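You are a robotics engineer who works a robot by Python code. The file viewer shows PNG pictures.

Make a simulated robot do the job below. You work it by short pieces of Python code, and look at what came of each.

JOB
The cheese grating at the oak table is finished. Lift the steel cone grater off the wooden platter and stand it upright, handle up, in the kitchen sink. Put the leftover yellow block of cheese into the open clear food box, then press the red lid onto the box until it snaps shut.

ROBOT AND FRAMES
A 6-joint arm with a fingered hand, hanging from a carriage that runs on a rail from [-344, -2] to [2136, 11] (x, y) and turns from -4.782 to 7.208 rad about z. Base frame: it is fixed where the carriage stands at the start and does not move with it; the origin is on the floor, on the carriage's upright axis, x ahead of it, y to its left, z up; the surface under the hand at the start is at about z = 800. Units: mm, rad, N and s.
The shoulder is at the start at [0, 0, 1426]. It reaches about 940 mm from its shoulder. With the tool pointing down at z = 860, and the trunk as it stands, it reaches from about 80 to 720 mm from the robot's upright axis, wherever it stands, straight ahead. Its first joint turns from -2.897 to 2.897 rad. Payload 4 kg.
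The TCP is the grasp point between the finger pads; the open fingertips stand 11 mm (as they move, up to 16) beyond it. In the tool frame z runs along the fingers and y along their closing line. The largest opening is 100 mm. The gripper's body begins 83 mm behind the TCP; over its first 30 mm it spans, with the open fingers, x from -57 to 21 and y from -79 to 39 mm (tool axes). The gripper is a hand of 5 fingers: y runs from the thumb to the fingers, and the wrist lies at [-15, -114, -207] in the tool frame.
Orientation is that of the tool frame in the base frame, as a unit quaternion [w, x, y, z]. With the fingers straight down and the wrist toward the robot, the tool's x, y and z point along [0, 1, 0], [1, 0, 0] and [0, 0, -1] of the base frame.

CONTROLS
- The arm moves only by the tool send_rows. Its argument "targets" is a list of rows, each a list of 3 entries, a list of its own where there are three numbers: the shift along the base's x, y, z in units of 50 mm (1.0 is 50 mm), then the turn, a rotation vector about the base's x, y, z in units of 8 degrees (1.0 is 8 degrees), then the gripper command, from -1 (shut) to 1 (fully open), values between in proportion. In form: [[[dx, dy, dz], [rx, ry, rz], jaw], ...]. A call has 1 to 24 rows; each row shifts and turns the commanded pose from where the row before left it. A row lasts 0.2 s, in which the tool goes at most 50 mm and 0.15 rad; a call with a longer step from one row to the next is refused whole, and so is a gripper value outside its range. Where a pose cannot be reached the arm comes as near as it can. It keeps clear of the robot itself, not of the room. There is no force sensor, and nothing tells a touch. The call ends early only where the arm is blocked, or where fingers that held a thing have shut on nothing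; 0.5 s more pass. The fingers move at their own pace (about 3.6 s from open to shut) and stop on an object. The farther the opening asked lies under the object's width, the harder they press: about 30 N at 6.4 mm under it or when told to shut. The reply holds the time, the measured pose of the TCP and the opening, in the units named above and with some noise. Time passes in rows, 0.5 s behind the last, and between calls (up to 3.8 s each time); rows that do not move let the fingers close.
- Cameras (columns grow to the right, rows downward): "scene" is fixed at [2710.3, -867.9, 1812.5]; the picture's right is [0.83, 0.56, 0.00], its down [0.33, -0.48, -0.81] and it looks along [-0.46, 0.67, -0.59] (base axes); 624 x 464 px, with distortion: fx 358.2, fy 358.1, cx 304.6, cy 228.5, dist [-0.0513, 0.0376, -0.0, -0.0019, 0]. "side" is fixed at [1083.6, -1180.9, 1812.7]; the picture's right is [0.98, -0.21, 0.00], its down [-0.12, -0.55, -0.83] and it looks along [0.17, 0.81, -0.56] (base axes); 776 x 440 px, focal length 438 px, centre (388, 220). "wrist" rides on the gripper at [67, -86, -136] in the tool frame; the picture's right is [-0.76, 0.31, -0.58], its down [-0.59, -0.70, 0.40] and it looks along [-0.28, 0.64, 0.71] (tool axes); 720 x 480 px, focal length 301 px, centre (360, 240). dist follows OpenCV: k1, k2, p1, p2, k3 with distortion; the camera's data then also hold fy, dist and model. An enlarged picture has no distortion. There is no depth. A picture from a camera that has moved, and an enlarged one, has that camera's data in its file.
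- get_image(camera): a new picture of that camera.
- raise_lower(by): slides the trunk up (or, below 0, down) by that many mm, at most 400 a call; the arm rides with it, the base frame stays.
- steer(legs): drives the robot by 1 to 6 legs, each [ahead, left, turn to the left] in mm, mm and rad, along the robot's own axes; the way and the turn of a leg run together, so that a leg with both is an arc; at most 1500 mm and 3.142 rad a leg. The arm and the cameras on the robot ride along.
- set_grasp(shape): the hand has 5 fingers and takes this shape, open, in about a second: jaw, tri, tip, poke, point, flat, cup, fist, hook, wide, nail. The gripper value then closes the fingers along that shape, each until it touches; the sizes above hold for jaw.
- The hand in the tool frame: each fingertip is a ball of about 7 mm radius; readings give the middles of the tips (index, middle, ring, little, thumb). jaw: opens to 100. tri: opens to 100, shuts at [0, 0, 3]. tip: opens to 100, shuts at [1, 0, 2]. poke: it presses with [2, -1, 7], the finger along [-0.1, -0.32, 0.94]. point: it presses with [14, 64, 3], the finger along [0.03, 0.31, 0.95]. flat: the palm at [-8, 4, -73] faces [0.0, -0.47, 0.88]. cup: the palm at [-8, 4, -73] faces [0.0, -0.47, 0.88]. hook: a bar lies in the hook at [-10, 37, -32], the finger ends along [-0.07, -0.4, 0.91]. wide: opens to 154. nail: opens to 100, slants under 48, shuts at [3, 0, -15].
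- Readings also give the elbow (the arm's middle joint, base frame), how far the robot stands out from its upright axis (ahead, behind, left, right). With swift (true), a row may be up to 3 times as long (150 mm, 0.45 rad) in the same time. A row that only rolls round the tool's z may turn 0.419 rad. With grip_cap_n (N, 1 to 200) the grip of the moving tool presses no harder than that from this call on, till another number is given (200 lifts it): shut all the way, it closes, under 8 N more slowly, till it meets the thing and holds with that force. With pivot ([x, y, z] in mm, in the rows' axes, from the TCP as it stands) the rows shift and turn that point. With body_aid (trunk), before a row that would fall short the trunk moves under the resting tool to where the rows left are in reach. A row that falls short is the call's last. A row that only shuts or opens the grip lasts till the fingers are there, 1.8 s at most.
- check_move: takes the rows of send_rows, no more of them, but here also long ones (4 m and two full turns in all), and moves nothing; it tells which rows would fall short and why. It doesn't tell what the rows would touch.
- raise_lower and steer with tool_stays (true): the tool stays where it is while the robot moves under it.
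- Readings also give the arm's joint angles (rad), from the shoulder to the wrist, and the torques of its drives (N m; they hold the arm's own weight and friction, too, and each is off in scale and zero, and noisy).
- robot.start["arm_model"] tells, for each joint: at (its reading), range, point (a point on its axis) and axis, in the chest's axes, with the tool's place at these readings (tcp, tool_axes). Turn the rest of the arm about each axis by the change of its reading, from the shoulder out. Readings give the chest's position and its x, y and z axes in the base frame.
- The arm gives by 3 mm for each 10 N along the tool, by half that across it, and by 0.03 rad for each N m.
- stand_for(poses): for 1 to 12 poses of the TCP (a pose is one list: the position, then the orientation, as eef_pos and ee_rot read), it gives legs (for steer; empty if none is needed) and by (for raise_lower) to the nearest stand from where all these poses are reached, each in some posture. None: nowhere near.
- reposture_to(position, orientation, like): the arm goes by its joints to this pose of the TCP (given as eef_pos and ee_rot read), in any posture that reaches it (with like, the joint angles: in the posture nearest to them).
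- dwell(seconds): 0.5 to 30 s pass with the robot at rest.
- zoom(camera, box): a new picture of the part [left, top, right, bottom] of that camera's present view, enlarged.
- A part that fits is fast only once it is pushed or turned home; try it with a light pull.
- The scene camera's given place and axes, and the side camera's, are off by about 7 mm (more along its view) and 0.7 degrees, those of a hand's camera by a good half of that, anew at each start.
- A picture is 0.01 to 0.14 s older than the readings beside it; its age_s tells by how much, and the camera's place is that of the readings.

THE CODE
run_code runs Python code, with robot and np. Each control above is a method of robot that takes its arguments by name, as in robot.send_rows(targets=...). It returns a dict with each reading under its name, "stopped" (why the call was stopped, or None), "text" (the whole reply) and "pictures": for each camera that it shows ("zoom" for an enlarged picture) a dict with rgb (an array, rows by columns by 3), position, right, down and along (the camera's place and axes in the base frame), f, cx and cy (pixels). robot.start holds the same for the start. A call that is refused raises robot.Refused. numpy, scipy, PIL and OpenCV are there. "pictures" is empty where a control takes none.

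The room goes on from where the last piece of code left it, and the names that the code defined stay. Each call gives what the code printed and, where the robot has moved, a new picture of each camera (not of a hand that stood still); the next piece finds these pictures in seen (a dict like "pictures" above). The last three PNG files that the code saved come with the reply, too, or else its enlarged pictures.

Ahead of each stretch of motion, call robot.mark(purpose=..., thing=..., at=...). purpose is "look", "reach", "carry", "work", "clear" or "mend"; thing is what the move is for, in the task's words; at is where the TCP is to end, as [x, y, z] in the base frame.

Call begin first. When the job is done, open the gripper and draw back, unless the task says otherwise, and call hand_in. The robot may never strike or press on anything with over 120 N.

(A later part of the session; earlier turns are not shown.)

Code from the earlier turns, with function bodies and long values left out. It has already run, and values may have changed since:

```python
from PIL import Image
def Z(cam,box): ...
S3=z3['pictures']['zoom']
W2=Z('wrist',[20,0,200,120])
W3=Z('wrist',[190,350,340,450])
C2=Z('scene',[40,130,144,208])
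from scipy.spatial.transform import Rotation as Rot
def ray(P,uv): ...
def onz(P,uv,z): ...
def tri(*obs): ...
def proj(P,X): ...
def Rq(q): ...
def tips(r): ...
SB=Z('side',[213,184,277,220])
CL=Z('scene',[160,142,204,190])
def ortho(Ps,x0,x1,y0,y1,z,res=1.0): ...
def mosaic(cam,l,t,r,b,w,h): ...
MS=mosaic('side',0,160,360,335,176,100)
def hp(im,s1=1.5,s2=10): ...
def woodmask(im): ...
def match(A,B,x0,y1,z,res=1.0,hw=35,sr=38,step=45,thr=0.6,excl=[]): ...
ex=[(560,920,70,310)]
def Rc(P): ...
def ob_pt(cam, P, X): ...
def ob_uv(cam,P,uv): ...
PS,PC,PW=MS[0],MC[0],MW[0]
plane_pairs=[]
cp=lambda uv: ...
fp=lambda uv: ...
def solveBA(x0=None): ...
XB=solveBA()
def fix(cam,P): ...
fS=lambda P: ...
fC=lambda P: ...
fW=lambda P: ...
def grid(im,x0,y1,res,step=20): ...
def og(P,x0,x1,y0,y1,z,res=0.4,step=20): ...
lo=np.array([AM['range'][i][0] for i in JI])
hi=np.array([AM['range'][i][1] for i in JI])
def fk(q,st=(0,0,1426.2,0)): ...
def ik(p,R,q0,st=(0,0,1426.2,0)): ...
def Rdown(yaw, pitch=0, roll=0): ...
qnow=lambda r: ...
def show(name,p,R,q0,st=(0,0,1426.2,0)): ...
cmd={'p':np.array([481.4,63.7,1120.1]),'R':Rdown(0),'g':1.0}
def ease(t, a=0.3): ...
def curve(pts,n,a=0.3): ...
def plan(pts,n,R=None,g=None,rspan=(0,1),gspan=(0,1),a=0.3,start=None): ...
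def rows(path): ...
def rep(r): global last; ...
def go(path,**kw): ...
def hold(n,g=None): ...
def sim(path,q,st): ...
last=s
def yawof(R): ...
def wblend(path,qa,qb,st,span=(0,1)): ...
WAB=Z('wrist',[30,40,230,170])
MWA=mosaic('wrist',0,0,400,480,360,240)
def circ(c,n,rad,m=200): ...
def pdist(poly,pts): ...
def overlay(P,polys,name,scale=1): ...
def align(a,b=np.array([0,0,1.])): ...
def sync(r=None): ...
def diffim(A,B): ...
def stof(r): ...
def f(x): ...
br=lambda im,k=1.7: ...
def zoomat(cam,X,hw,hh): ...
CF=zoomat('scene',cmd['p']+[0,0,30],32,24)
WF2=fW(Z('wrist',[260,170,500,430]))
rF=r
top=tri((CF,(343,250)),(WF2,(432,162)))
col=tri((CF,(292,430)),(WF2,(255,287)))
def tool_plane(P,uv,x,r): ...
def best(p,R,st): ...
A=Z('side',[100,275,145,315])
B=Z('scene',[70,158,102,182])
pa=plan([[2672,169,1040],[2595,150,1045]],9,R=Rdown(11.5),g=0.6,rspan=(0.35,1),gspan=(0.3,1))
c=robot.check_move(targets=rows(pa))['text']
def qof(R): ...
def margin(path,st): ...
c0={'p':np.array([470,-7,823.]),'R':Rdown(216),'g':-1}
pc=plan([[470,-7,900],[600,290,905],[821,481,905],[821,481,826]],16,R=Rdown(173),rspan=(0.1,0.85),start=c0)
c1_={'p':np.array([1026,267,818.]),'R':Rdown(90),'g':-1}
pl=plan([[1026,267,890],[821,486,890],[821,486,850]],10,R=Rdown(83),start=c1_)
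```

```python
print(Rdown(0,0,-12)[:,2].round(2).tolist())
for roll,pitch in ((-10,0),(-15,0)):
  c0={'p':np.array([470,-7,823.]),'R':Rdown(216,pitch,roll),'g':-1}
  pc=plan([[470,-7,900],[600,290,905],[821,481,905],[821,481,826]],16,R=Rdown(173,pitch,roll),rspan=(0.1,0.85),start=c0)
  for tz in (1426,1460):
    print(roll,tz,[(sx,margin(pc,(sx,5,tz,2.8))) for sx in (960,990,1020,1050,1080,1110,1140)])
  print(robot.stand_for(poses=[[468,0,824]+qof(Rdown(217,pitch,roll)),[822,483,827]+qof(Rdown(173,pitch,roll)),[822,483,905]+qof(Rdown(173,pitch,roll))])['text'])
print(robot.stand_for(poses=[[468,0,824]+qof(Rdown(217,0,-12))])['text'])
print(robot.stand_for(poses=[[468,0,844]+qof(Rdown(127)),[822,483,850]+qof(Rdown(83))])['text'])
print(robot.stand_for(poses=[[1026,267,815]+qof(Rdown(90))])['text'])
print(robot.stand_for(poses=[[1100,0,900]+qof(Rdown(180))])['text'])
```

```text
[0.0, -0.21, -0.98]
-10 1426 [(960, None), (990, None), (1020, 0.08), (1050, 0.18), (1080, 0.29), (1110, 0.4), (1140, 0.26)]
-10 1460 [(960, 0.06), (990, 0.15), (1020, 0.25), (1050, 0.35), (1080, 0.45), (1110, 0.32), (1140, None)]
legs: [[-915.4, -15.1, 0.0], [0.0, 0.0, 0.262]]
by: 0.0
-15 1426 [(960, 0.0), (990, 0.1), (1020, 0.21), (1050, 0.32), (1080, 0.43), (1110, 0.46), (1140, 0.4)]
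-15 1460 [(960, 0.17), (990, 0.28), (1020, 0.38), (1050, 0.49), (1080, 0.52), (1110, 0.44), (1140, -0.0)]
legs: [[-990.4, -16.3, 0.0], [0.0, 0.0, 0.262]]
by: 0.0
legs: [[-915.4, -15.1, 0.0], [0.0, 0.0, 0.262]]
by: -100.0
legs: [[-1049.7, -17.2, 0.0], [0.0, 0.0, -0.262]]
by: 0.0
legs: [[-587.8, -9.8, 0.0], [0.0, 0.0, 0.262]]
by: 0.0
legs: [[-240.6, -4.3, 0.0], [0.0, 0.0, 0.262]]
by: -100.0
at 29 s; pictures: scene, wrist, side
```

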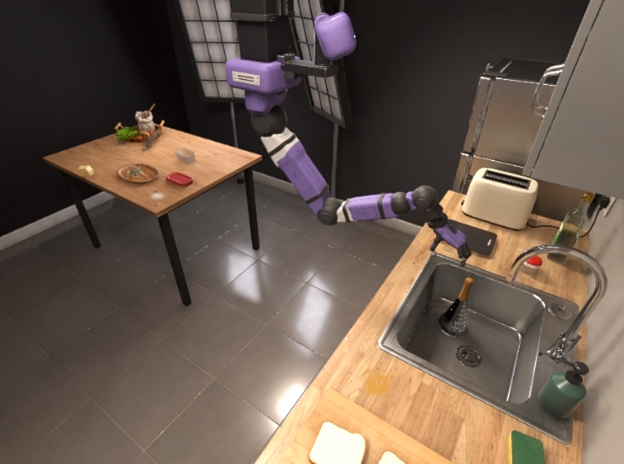

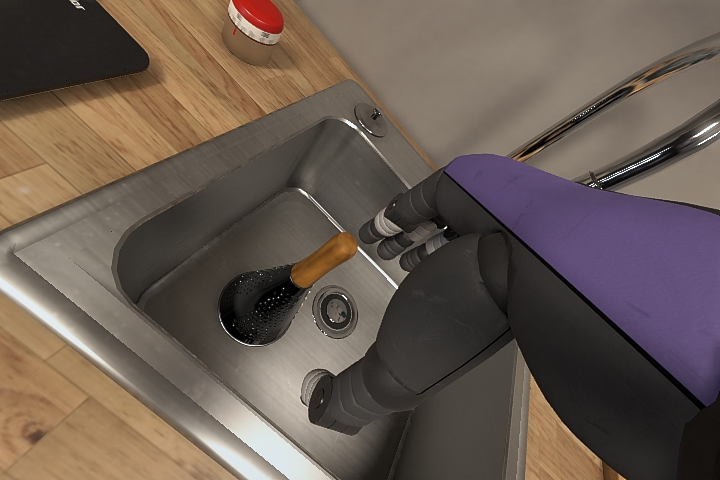

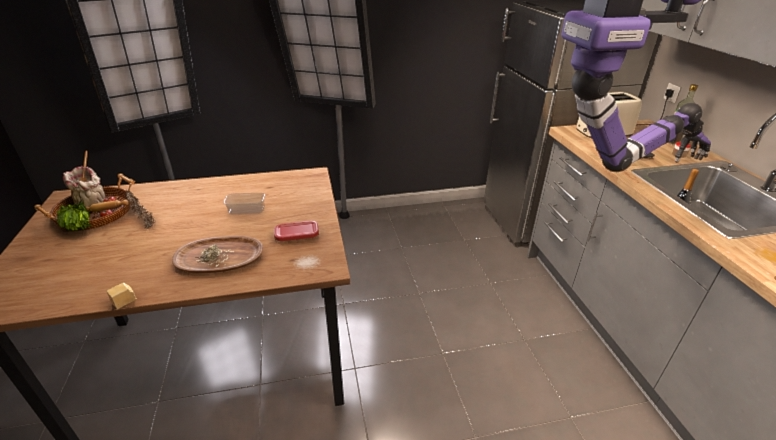

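```python
st=stof(last);th=2.8;d=np.array([1065,5.])-st[:2]
L=np.linalg.norm(d)*(th/2)/np.sin(th/2);a=np.arctan2(d[1],d[0])-st[3]-th/2
leg=[float(L*np.cos(a)),float(L*np.sin(a)),th];print(leg)
robot.mark(purpose='reach',thing='yellow block of cheese',at=[472,-8,823])
r=robot.steer(legs=[leg]);rep(r);print(r['text'])
```

```text
[-238.50883734070453, 1262.1060615503902, 2.8]
t 36.5 stopped None pos [421.2, 94.1, 1046.8] w 79.8 dpos [-2173.8   -55.9     1.8] drot [-0.08, -0.35, 159.42]
 q [-0.215, 0.539, 0.0, 1.545, 0.037, -1.436, -0.035] tq [-0.15, 26.59, -0.64, 6.93, -0.18, 1.22, 0.05] base [1059.7, 6.7, 2.775] chest [1056.5, 4.9, 1425.3]
 tips [[5.8, 46.6, 2.8], [-11.1, 46.6, 4.0], [-27.8, 46.9, -0.1], [-42.6, 47.8, -17.2], [0.1, -47.8, 3.5]]
time_s: 36.5
eef_pos: [421.2, 94.1, 1046.8]
ee_rot: [0.002, -0.649, 0.761, 0.001]
grip_width: 79.8
shape: jaw
fingertips: [[5.8, 46.6, 2.8], [-11.1, 46.6, 4.0], [-27.8, 46.9, -0.1], [-42.6, 47.8, -17.2], [0.1, -47.8, 3.5]]
joint angles: [-0.215, 0.539, 0.0, 1.545, 0.037, -1.436, -0.035]
joint torques: [-0.15, 26.59, -0.64, 6.93, -0.18, 1.22, 0.05]
elbow: [832.9, 38.9, 1124.4]
trunk travel left (down, up): [-378.0, 222.0]
robot x, y, heading: [1059.7, 6.7, 2.775]
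stands out: [696.0, 94.0, 210.0, 94.0]
chest position: [1056.5, 4.9, 1425.3]
chest axes: [[-0.9322, 0.362, 0.0], [-0.362, -0.9322, 0.0001], [0.0, 0.0001, 1.0]]
cut short: leg 1
at 36 s; pictures: scene, wrist, side
```

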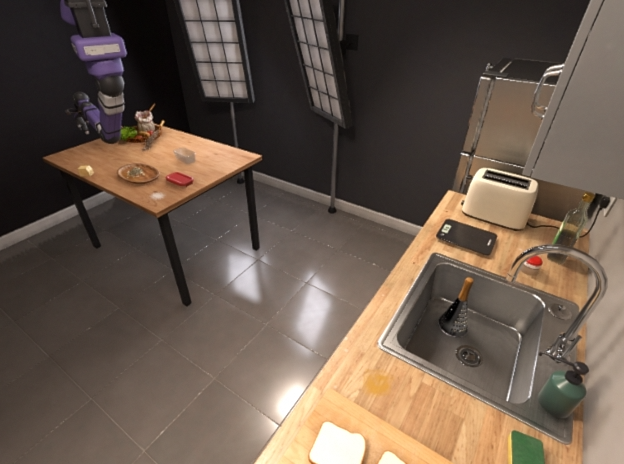

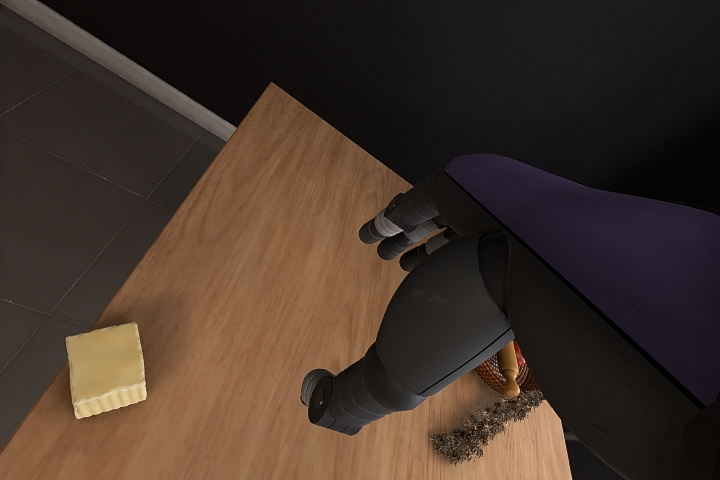

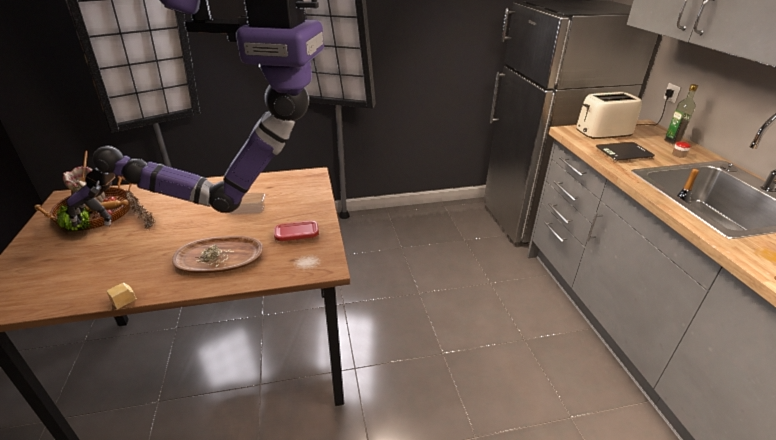

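```python
WC=fW(Z('wrist',[30,310,190,430]))
ch=np.array([[430.8,-2.8,852.3],[456,-36.1,852.3],[495.2,-6.6,852.6],[472.1,27.8,852.6],[430.8,-2.8,852.3]])
cb=np.array([[429.4,-2.8,801],[455,-36.9,801.5],[503.3,-2,801.5],[481,35.5,801.5],[429.4,-2.8,801]])
overlay(WC,[ch,cb],'a.png')
sync()
def jplan(p,R,n,g=None,qg=None,a=0.3,lift=0):
    st=stof(last);qa,_=ik(cmd['p'],cmd['R'],qnow(last),st);qb=best(p,R,st)[1] if qg is None else ik(np.array(p,float),R,qg,st)[0]
    g=cmd['g'] if g is None else g;out=[]
    for e in ease(np.arange(1,n+1)/n,a):
        pp,RR,_=fk(qa+(qb-qa)*e,st);out.append((pp+[0,0,lift*np.sin(np.pi*e)],Rot.from_matrix(RR).as_matrix(),cmd['g']+(g-cmd['g'])*e))
    out[-1]=(np.array(p,float),R,g);return out
yawc=216.7;Rc_=Rdown(yawc,0,-12);u=np.array([np.cos(np.radians(yawc+90)),np.sin(np.radians(yawc+90)),0])
pg=np.array([467.2,-1.5,823])+9.5*u;print(pg)
pa=jplan(pg+[0,0,55],Rc_,11,g=0.64)
for p,R,g in pa:print(p,round(yawof(R),1))
print(np.abs([np.linalg.norm(x[1]) for x in rows(pa)]).max())
print(robot.check_move(targets=rows(pa+[(pg,Rc_,0.64)]))['text'])
```

```text
[472.9  -9.1 823. ]
[ 421.3   93.3 1043.5] 171.7
[ 421.6   90.7 1033.5] 174.2
[ 422.7   85.2 1016.7] 178.4
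[425.2  76.1 994.8] -175.9
[429.4  64.6 972.4] -170.0
[435.5  50.9 950. ] -163.9
[443.7  35.1 927.8] -157.8
[454.2  17.7 906.4] -151.7
[463.9   3.1 890.4] -147.0
[470.5  -6.  881.1] -144.2
[472.9  -9.1 878. ] -143.3
0.7819945897213099
every row is in reach
fingertips at the last pose, as now bent (base frame): [[438.0, -42.0, 819.0], [428.0, -28.0, 821.0], [418.0, -15.0, 829.0], [412.0, -6.0, 849.0], [511.0, 20.0, 820.0]]
at 36 s; pictures: scene, wrist, side, a.png
```

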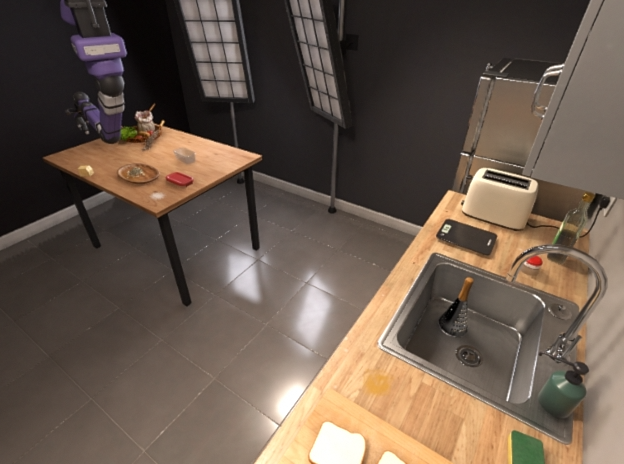

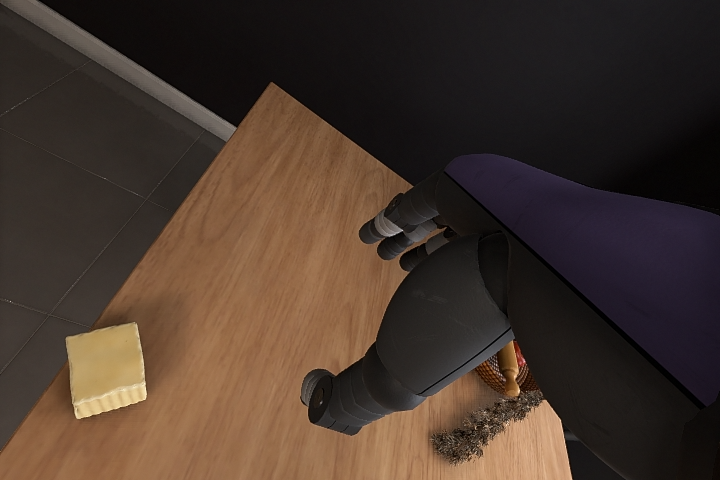

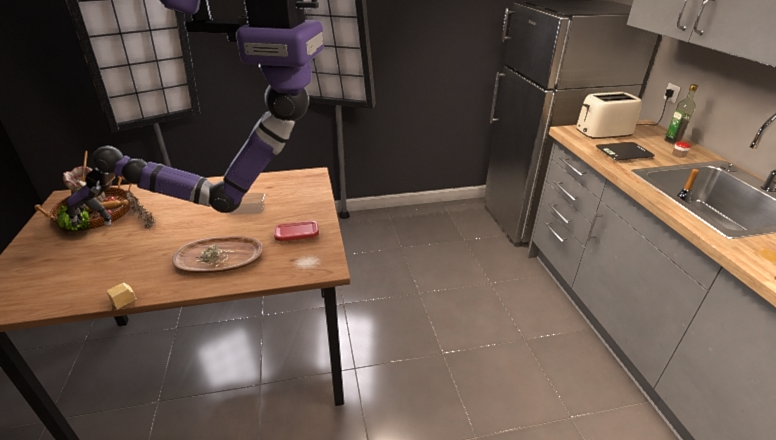

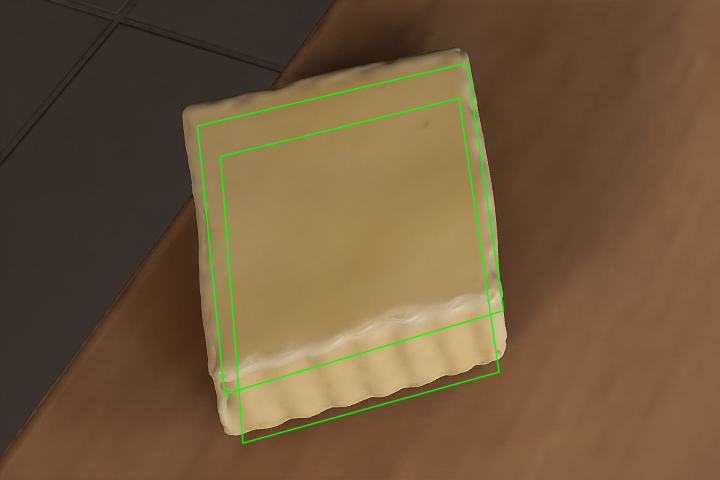

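```python
MWB=mosaic('wrist',0,80,560,480,360,240)
pg=pg+[-1,-1.5,0]
pa=jplan(pg+[0,0,50],Rc_,11,g=0.64)
robot.mark(purpose='reach',thing='yellow block of cheese',at=pg.tolist())
r=go(pa)
MWC=mosaic('wrist',0,0,560,480,360,240)
WC2=fW(Z('wrist',[180,210,480,450]))
overlay(WC2,[ch,cb],'a.png',2)
```

```text
t 39.1 stopped None pos [472.0, -10.3, 872.2] w 81.1 dpos [ 0.1  0.3 -0.8] drot [-0.21, 0.31, 0.05]
 q [-0.215, 0.333, 0.0, 1.325, -0.586, -0.963, -0.264] tq [0.45, 22.75, -0.54, 7.71, 0.0, 1.18, 0.05] base [1059.6, 6.7, 2.775] chest [1056.5, 5.1, 1425.3]
 tips [[6.0, 48.2, 1.4], [-11.6, 48.3, 3.4], [-27.7, 48.6, 0.1], [-42.6, 47.8, -17.2], [0.1, -47.8, 3.5]]
at 39 s; pictures: scene, wrist, side, a.png
```

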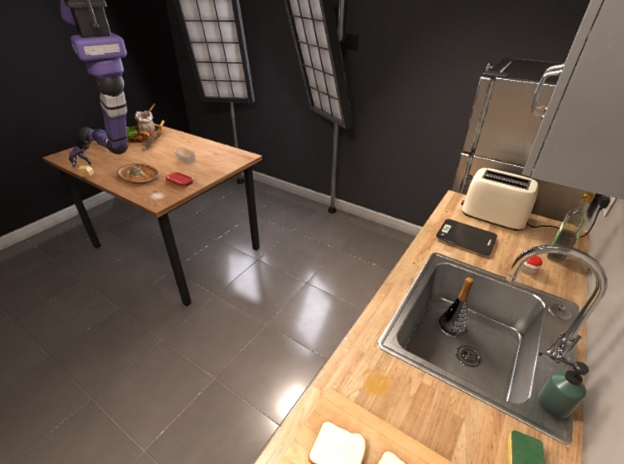

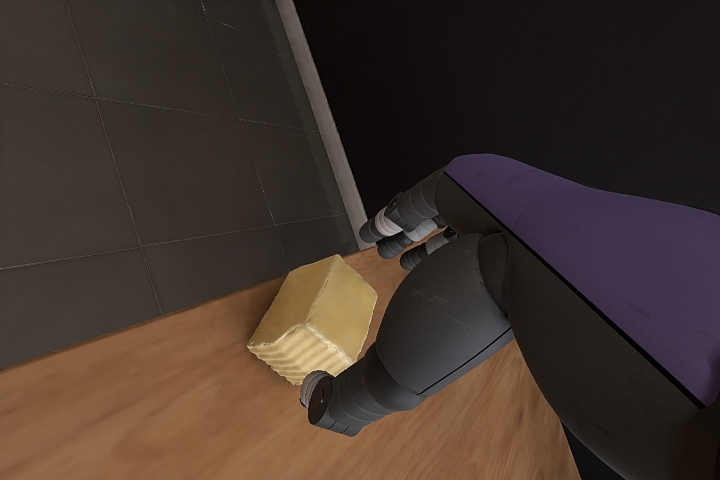

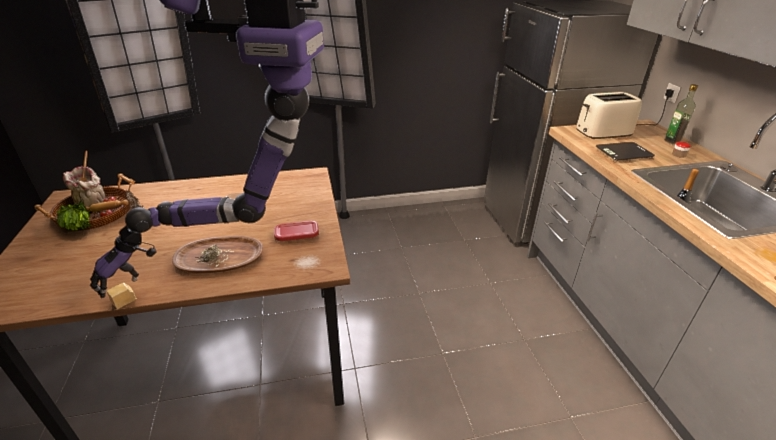

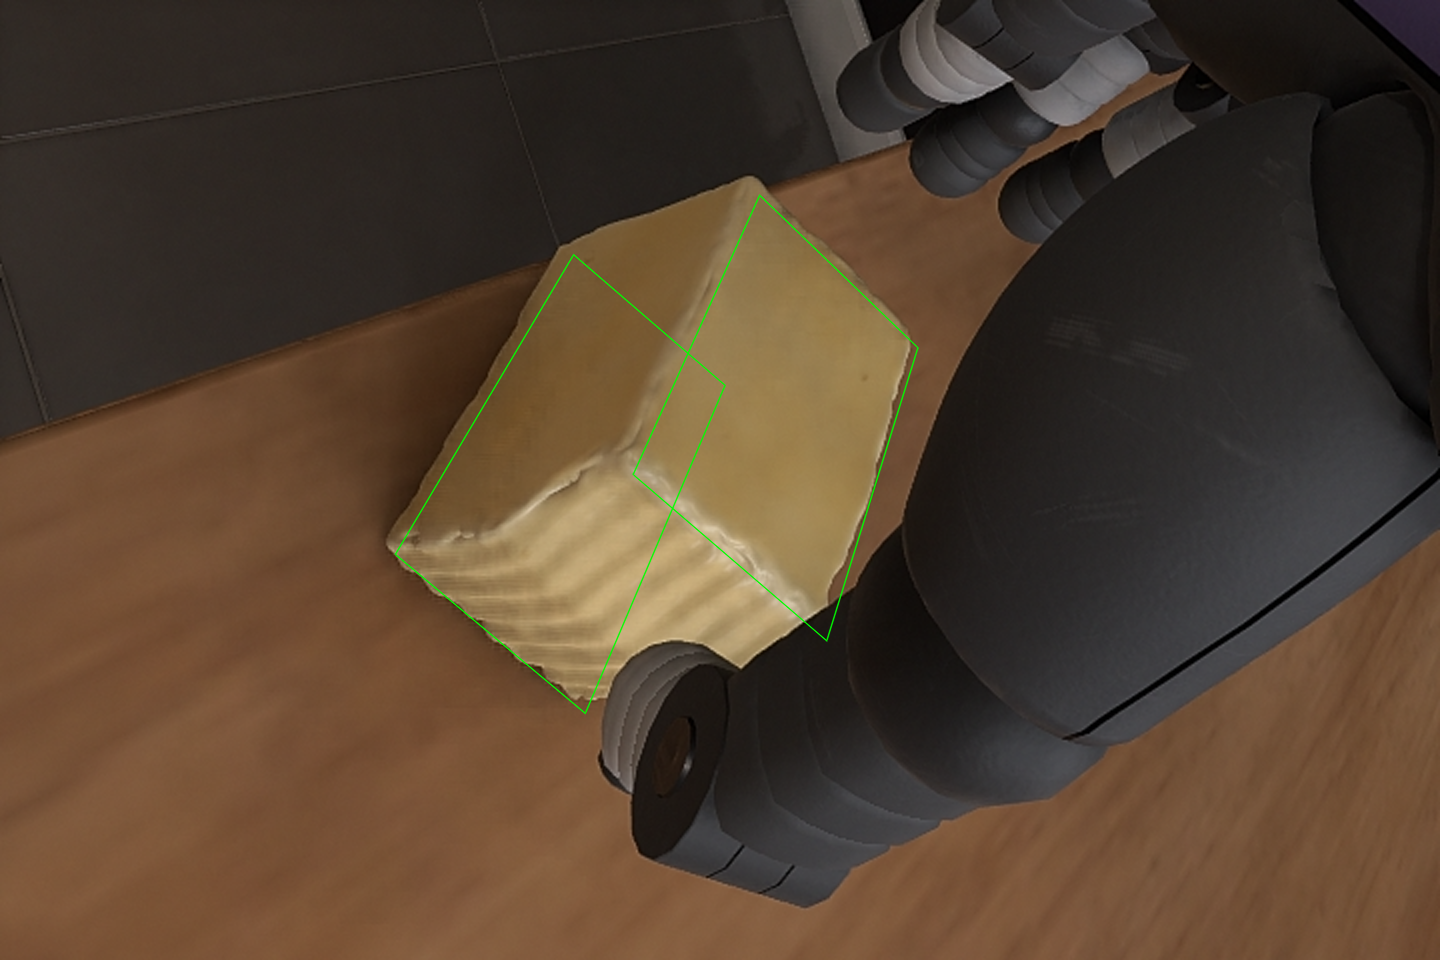

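```python
pg=pg+[0,-0.5,0]
r=go(plan([pg],5,g=0.54,gspan=(0.4,1)))
r=go(hold(1,g=-1),grip_cap_n=10)
WC3=fW(Z('wrist',[220,190,520,430]));SC3=zoomat('side',pg+[0,0,20],40,28);CC3=zoomat('scene',pg+[0,0,20],26,19);rC3=r
ch2=ch+[-1,-2,0];cb2=cb+[-1,-2,0]
overlay(WC3,[ch2,cb2],'a.png',1.5);overlay(SC3,[ch,cb],'b.png');overlay(CC3,[ch,cb],'c.png');
```

```text
t 40.4 stopped None pos [470.5, -12.1, 823.8] w 73.0 dpos [-1.4 -1.   0.8] drot [-0.07, 0.36, -0.05]
 q [-0.234, 0.34, 0.0, 1.159, -0.468, -0.827, -0.389] tq [0.17, 21.71, -0.44, 7.57, -0.1, 1.21, 0.03] base [1059.6, 6.7, 2.775] chest [1056.5, 5.0, 1425.3]
 tips [[5.7, 46.4, 1.7], [-10.8, 45.9, 4.0], [-28.6, 46.0, -0.4], [-42.6, 45.3, -16.4], [0.2, -47.2, 3.1]]
t 42.3 stopped None pos [469.9, -10.9, 824.0] w 53.4 dpos [-2.   0.2  1. ] drot [-0.17, 0.16, -0.06]
 q [-0.236, 0.34, 0.0, 1.161, -0.468, -0.833, -0.387] tq [-0.38, 21.95, -0.47, 6.85, -0.2, 1.31, 0.03] base [1059.6, 6.7, 2.775] chest [1056.5, 5.1, 1425.4]
 tips [[5.7, 30.4, 3.6], [-10.7, 32.5, 4.4], [-28.0, 30.4, 0.1], [-42.8, 46.5, -16.6], [0.8, -41.0, 4.0]]
at 42 s; pictures: scene, wrist, side, a.png, b.png, c.png
```

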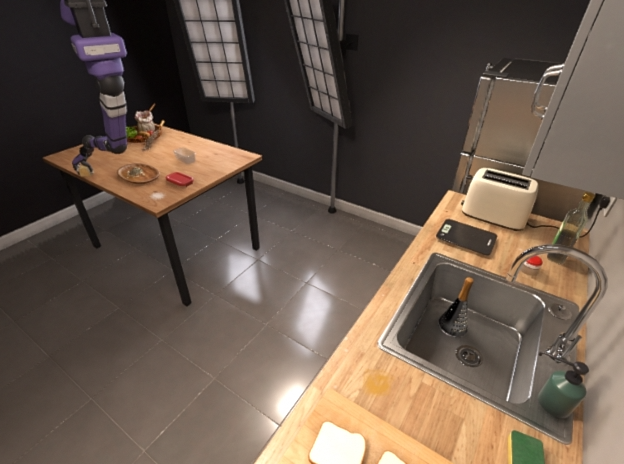

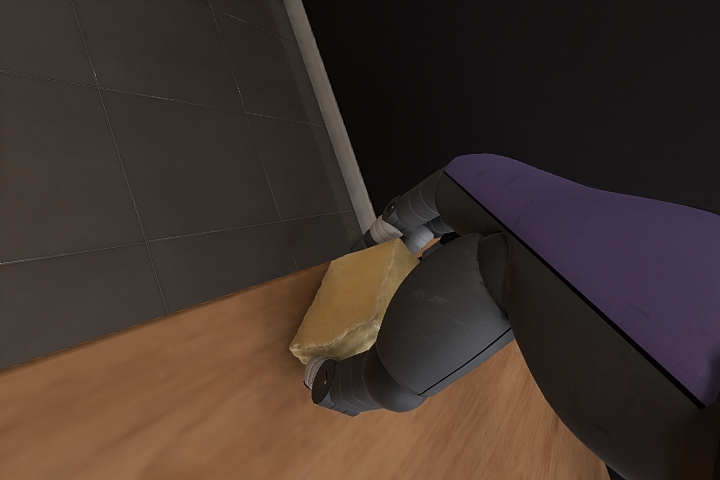

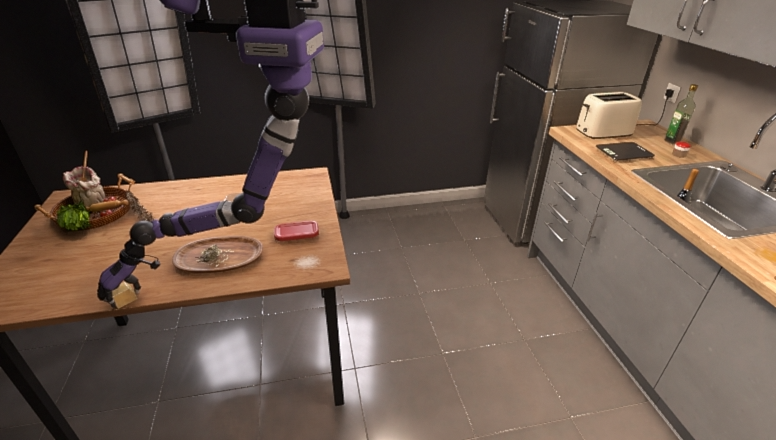

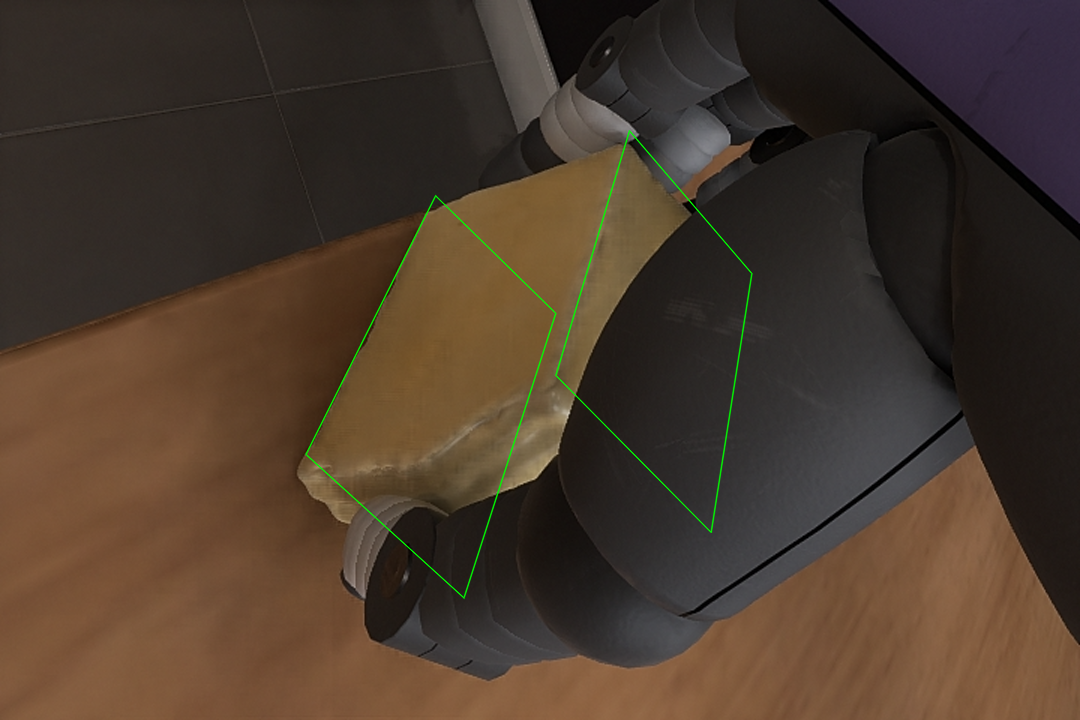

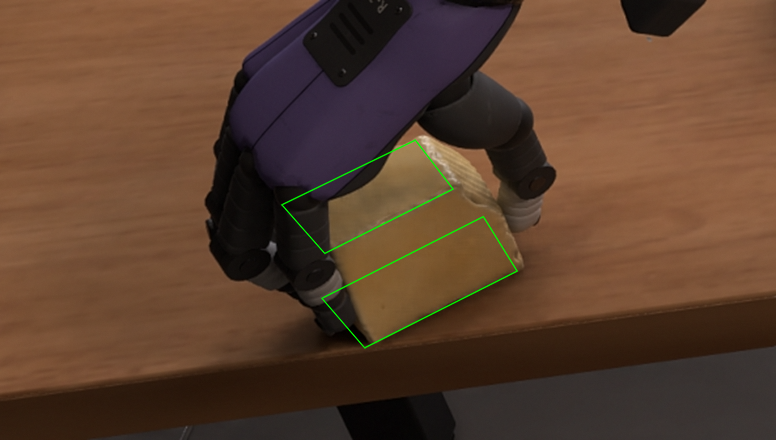

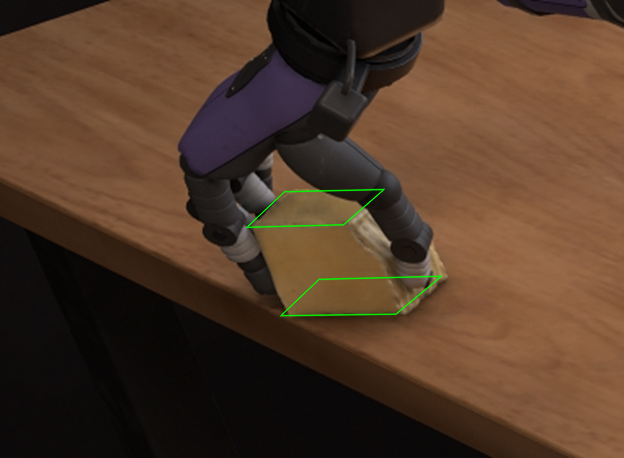

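```python
Os2=ortho(MS,-150,1300,-130,900,800)
def addview(M,excl,sg=2.0,step=40):
    O=ortho(M,-150,1300,-130,900,800)
    ms=match(Os2,np.clip(O*1.15,0,255).astype(np.uint8),-150,900,800,excl=excl,step=step,thr=0.85,hw=28,sr=28)
    for a,b,c in ms:plane_pairs.append((0,ob_pt('side',PS,a),ob_pt('wrist',M[0],b),sg))
    return ms
def viewoff(ms,M):
    d=[]
    for a,b,c in ms:
        A=onz(fS(PS),proj(PS,a)[0],XB[18]);B=onz(fW(M[0]),proj(M[0],b)[0],XB[18]);d.append(B-A)
    return len(d),np.mean(d,0),np.std(d,0)
views=[(addview(M,ex),M) for M in (MWA,MWB,MWC)]
for v in views:
    if v[0]:print(viewoff(*v))
XB=solveBA(XB)
for v in views:
    if v[0]:print(viewoff(*v))
SBn=Z('side',[200,180,290,231]);CBn=Z('scene',[160,138,210,175])
Image.fromarray(np.hstack([og(P,725,920,425,545,859,0.3) for P in (fS(SB),fC(CL))])).save('a.png')
Image.fromarray(np.hstack([og(P,725,920,425,545,859,0.3) for P in (fW(W2),fW(WAB))])).save('b.png')
Image.fromarray(np.hstack([og(P,725,920,425,545,801,0.3) for P in (fS(SB),fW(WAB))])).save('c.png')
```

```text
(31, array([-2.4,  0.1, -0. ]), array([0.6, 0.4, 0. ]))
(26, array([-2.3, -2.7, -0. ]), array([0.4, 0.6, 0. ]))
(4, array([ 1., -4.,  0.]), array([0.1, 0.2, 0. ]))
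rms 0.37013188852708145 max 1.9187299342342499
[  6.6   0.   -9.    1.3   2.5   2.5   3.1  -6.5  -2.2   3.4  -0.4  -1.3   2.9  -0.8  -1.3  -0.    1.6   8.1 799.2 908.  313.8 204.7 452.6   6.9]
[0.4 1.2 0.8 2.  1.2 1.9 0.4 1.2 0.8 3.2 1.4 2.7 1.  1.  1.1 0.6 0.5 0.7 0.6 0.9 1.1 0.9 0.4 1.4]
(31, array([-1.1, -0.3, -0. ]), array([0.6, 0.4, 0. ]))
(26, array([-0.2,  0.1,  0. ]), array([0.4, 0.8, 0. ]))
(4, array([ 0.4, -0.2, -0. ]), array([0.1, 0.2, 0. ]))
at 42 s; pictures: a.png, b.png, c.png
```

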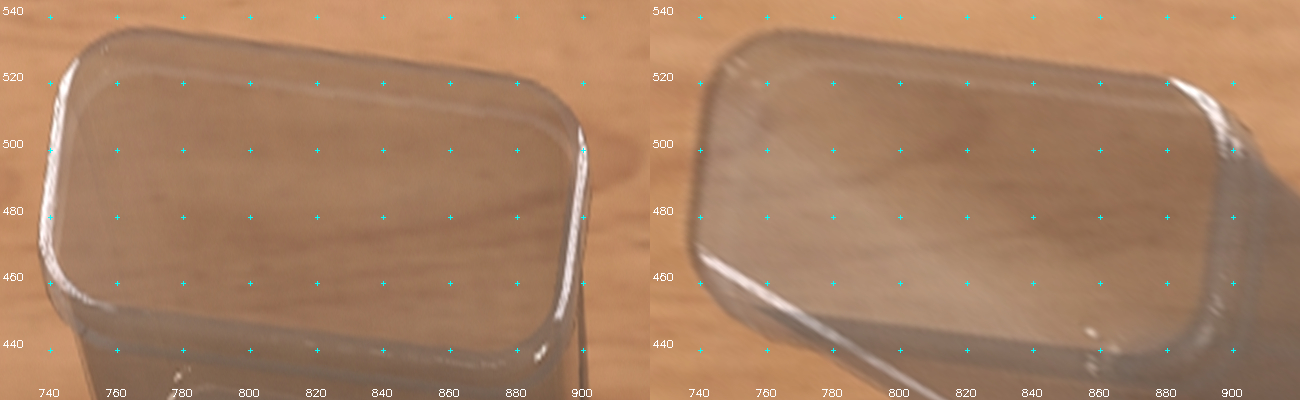

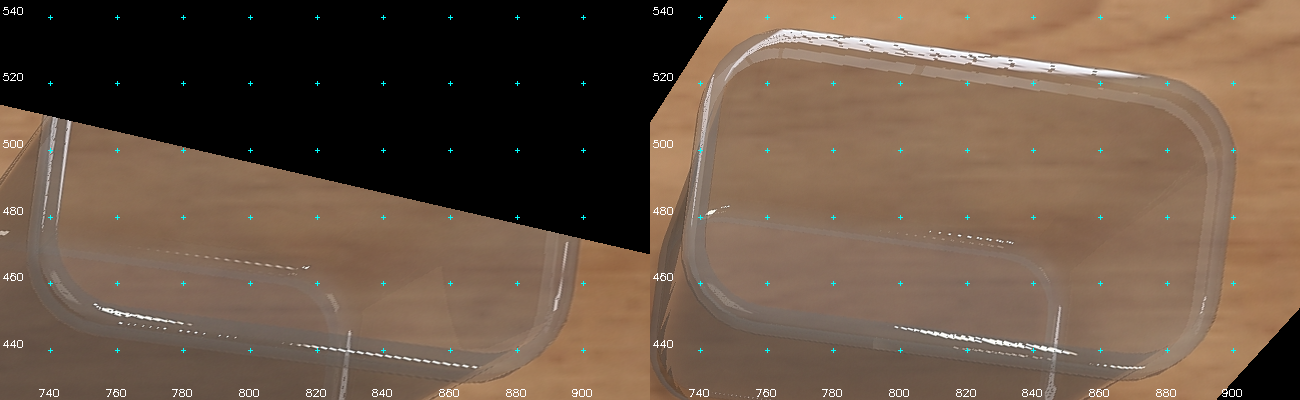

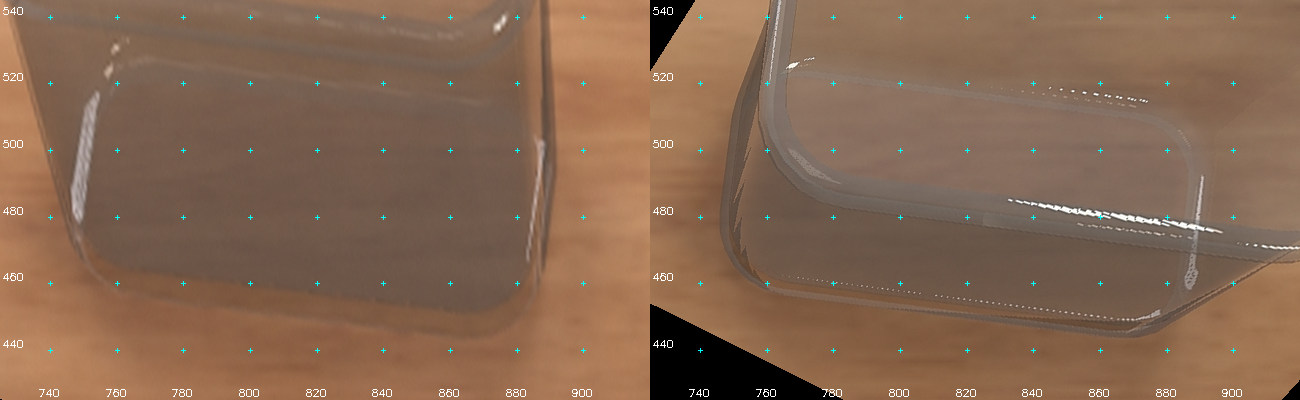

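```python
sync();cmd['R']=Rc_
box=np.array([818.7,484.3]);byaw=-7.2
Rb=Rdown(180+byaw,0,-12);ub=np.array([np.cos(np.radians(270+byaw)),np.sin(np.radians(270+byaw))])
pt_=np.r_[box+11*ub,827.5]
p0=cmd['p']
pa=plan([p0+[3,5,100],[620,270,925],[pt_[0],pt_[1],925],[pt_[0],pt_[1],895]],20,R=Rb,rspan=(0.08,0.85),a=0.22)
print(max(np.linalg.norm(x[0]) for x in rows(pa)),margin(pa,stof(last)))
for p,R,g in pa:print(p,round(yawof(R),1))
c=robot.check_move(targets=rows(pa+[(pt_,Rb,-1)]))['text'];print(c)
if c.startswith('every'):
    robot.mark(purpose='carry',thing='yellow block of cheese',at=pt_.tolist())
    r=go(pa);rC4=r
    MWD=mosaic('wrist',0,0,560,480,360,240)
    WC4=fW(Z('wrist',[130,190,565,480]));SC4=zoomat('side',np.r_[box,875],50,34);CC4=zoomat('scene',np.r_[box,875],30,24)
```

```text
0.8474338341737944 0.12
[470.1 -10.6 828.8] -143.3
[471.2  -8.6 843. ] -143.3
[475.2  -1.2 865.5] -143.3
[485.4  17.7 891.3] -145.4
[502.5  49.7 911.1] -149.0
[521.9  86.  921. ] -152.6
[541.7 123.2 924.4] -156.3
[562.1 160.4 924.6] -159.9
[583.6 196.9 924.7] -163.6
[606.6 232.5 924.8] -167.2
[630.8 267.2 924.9] -170.9
[656.5 300.9 924.9] -174.6
[683.6 333.5 925. ] -178.2
[712.1 364.9 925. ] 178.1
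[741.6 395.3 924.5] 174.5
[770.5 425.1 922.1] 172.8
[793.7 449.  917.2] 172.8
[809.5 465.4 909.5] 172.8
[816.7 472.7 899.7] 172.8
[817.3 473.4 895. ] 172.8
every row is in reach
fingertips at the last pose, as now bent (base frame): [[787.0, 472.0, 821.0], [788.0, 489.0, 825.0], [791.0, 504.0, 832.0], [777.0, 517.0, 852.0], [859.0, 468.0, 822.0]]
t 46.8 stopped None pos [818.9, 474.1, 894.5] w 53.7 dpos [ 1.6  0.7 -0.5] drot [-0.21, -0.0, 0.35]
 q [1.08, 0.358, 0.0, 1.382, -1.276, -0.963, -0.073] tq [-0.19, 21.5, 0.1, 7.43, 0.46, 1.25, 0.08] base [1059.6, 6.7, 2.775] chest [1056.6, 5.0, 1425.4]
 tips [[5.7, 30.4, 3.6], [-10.7, 32.5, 4.4], [-27.3, 32.0, -0.2], [-43.6, 49.7, -18.5], [0.4, -40.6, 4.0]]
at 47 s; pictures: scene, wrist, side, 185_zoom.png, 186_zoom.png, 187_zoom.png
```

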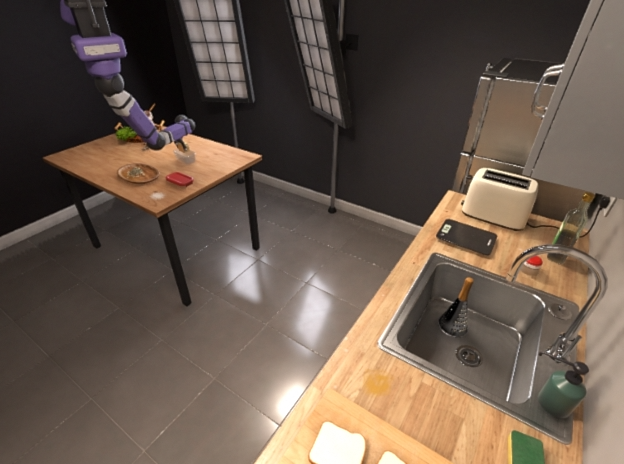

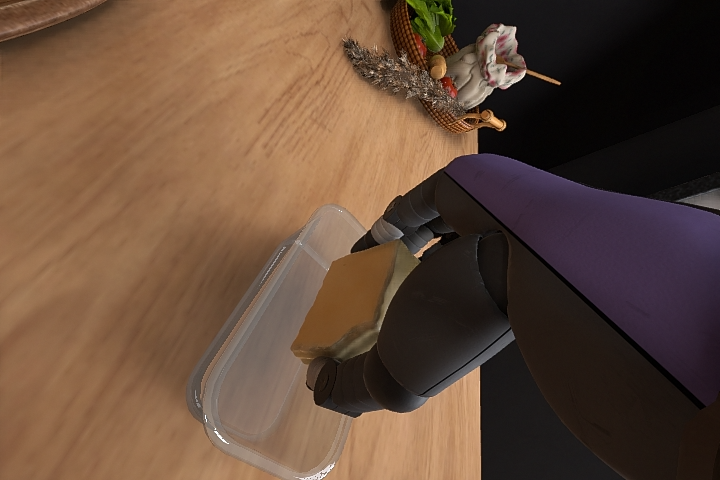

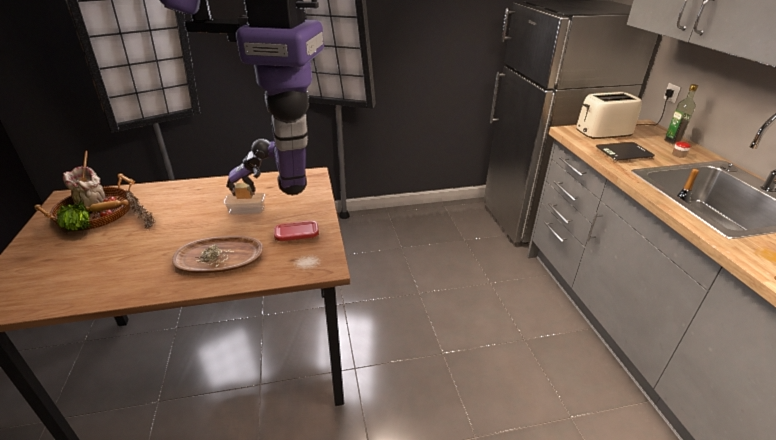

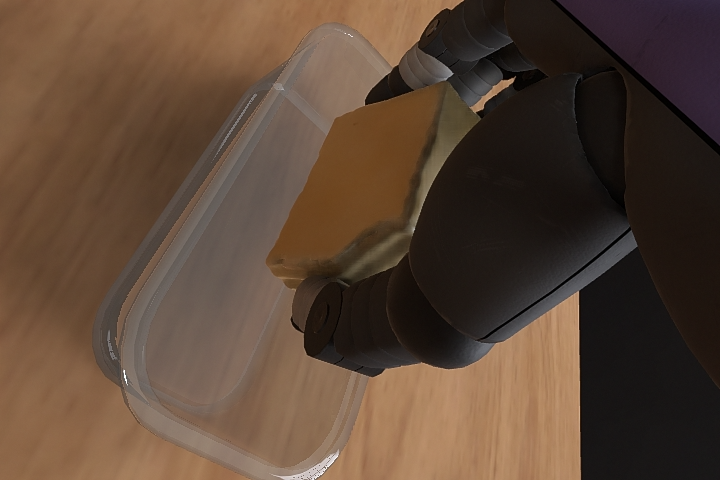

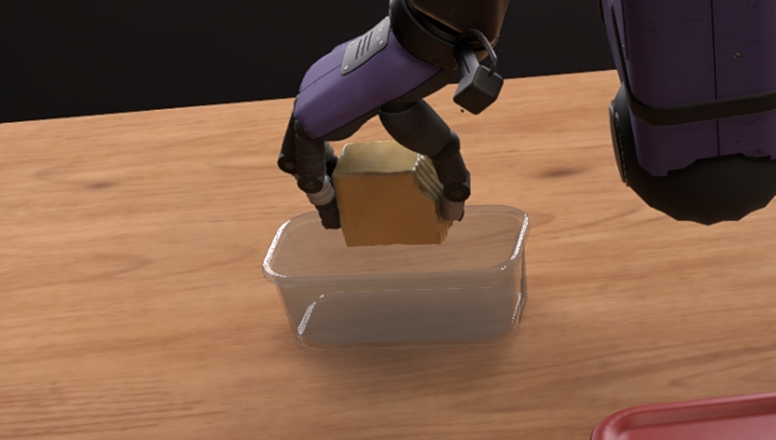

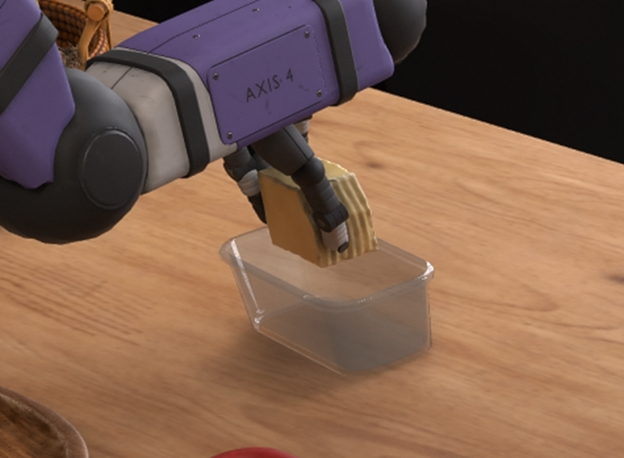

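```python
def rrect(cx,cy,z,yaw,L,W,rad,R=None):
    pts=[]
    for k,(sx,sy) in enumerate(((1,1),(-1,1),(-1,-1),(1,-1))):
        for t in np.linspace(k*np.pi/2,(k+1)*np.pi/2,12):pts.append([sx*(L/2-rad)+rad*np.cos(t),sy*(W/2-rad)+rad*np.sin(t),0])
    pts.append(pts[0]);M=Rot.from_euler('z',yaw,degrees=True).as_matrix() if R is None else R
    return np.array(pts)@M.T+[cx,cy,z]
rim=rrect(*box,858,byaw,160,91,22)
overlay(WC4,[rim],'a.png',2)
Image.fromarray(og(WC4,725,920,425,545,858,0.2)).save('b.png')
for n,a,b,c in (('front bottom grated',(441,244),(322,267),(266,262)),('front bottom flat',(346,245),(272,243),(335,119)),('front top flat',(332,175),(258,170),(445,82))):
    print(n,tri((SC4,a),(CC4,b),(WC4,c)))
print(tips(rC4))
```

```text
front bottom grated (array([849.9, 459.2, 869.7]), [0.8, 0.3, 0.9])
front bottom flat (array([791.5, 465.5, 870.8]), [1.3, 0.5, 1.6])
front top flat (array([791.2, 466.8, 922.3]), [0.4, 1.0, 1.1])
[[788.1 472.9 889.8]
 [788.  489.3 892.4]
 [790.3 504.4 900.3]
 [774.2 518.6 921.5]
 [859.3 469.7 890.5]]
at 47 s; pictures: a.png, b.png
```

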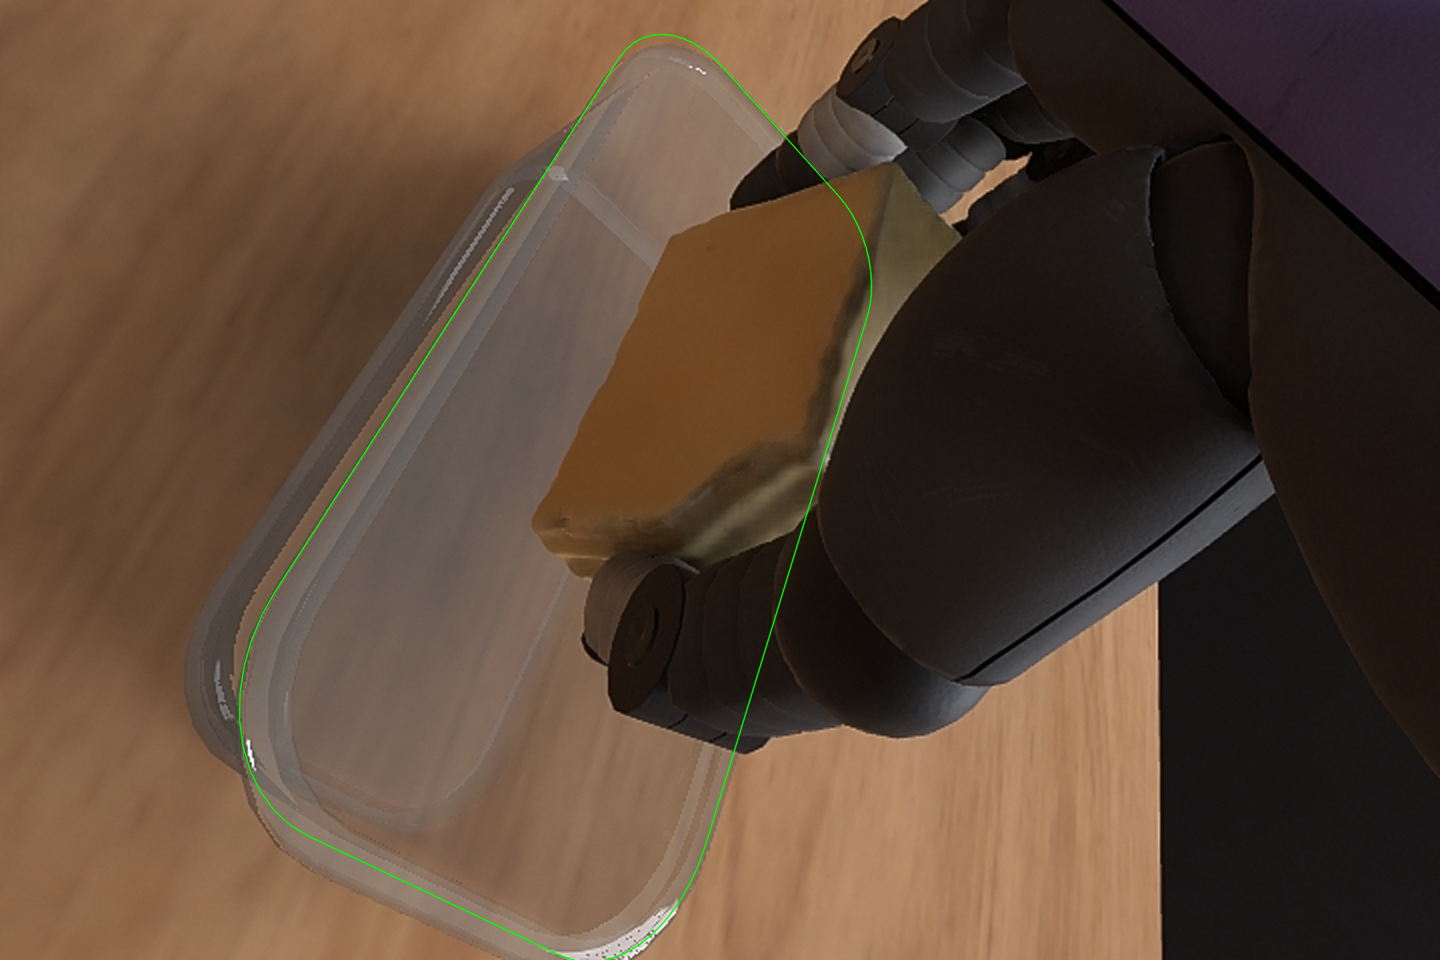

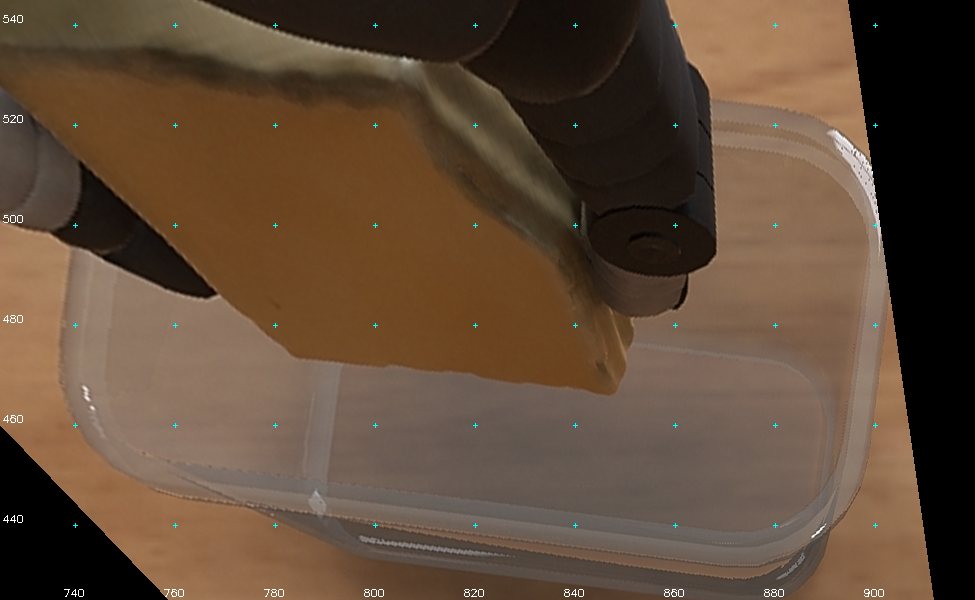

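```python
tg=np.array([817.0,472.8,826.8])
r=go(plan([tg],7,a=0.4));rC5=r
WC5=fW(Z('wrist',[130,190,565,480]));SC5=zoomat('side',np.r_[box,845],45,28);CC5=zoomat('scene',np.r_[box,845],26,19)
```

```text
t 48.4 stopped None pos [817.0, 474.8, 826.6] w 53.8 dpos [ 0.   2.  -0.2] drot [-0.12, 0.13, -0.12]
 q [1.054, 0.312, 0.0, 1.215, -0.984, -0.871, -0.394] tq [0.94, 19.27, -0.65, 6.59, -0.09, 1.05, 0.07] base [1059.6, 6.7, 2.775] chest [1056.5, 5.0, 1425.4]
 tips [[7.7, 31.0, 4.1], [-10.7, 32.2, 3.6], [-27.3, 32.5, 0.4], [-45.5, 52.1, -19.7], [0.4, -40.6, 4.0]]
at 48 s; pictures: scene, wrist, side, 190_zoom.png, 191_zoom.png, 192_zoom.png
```

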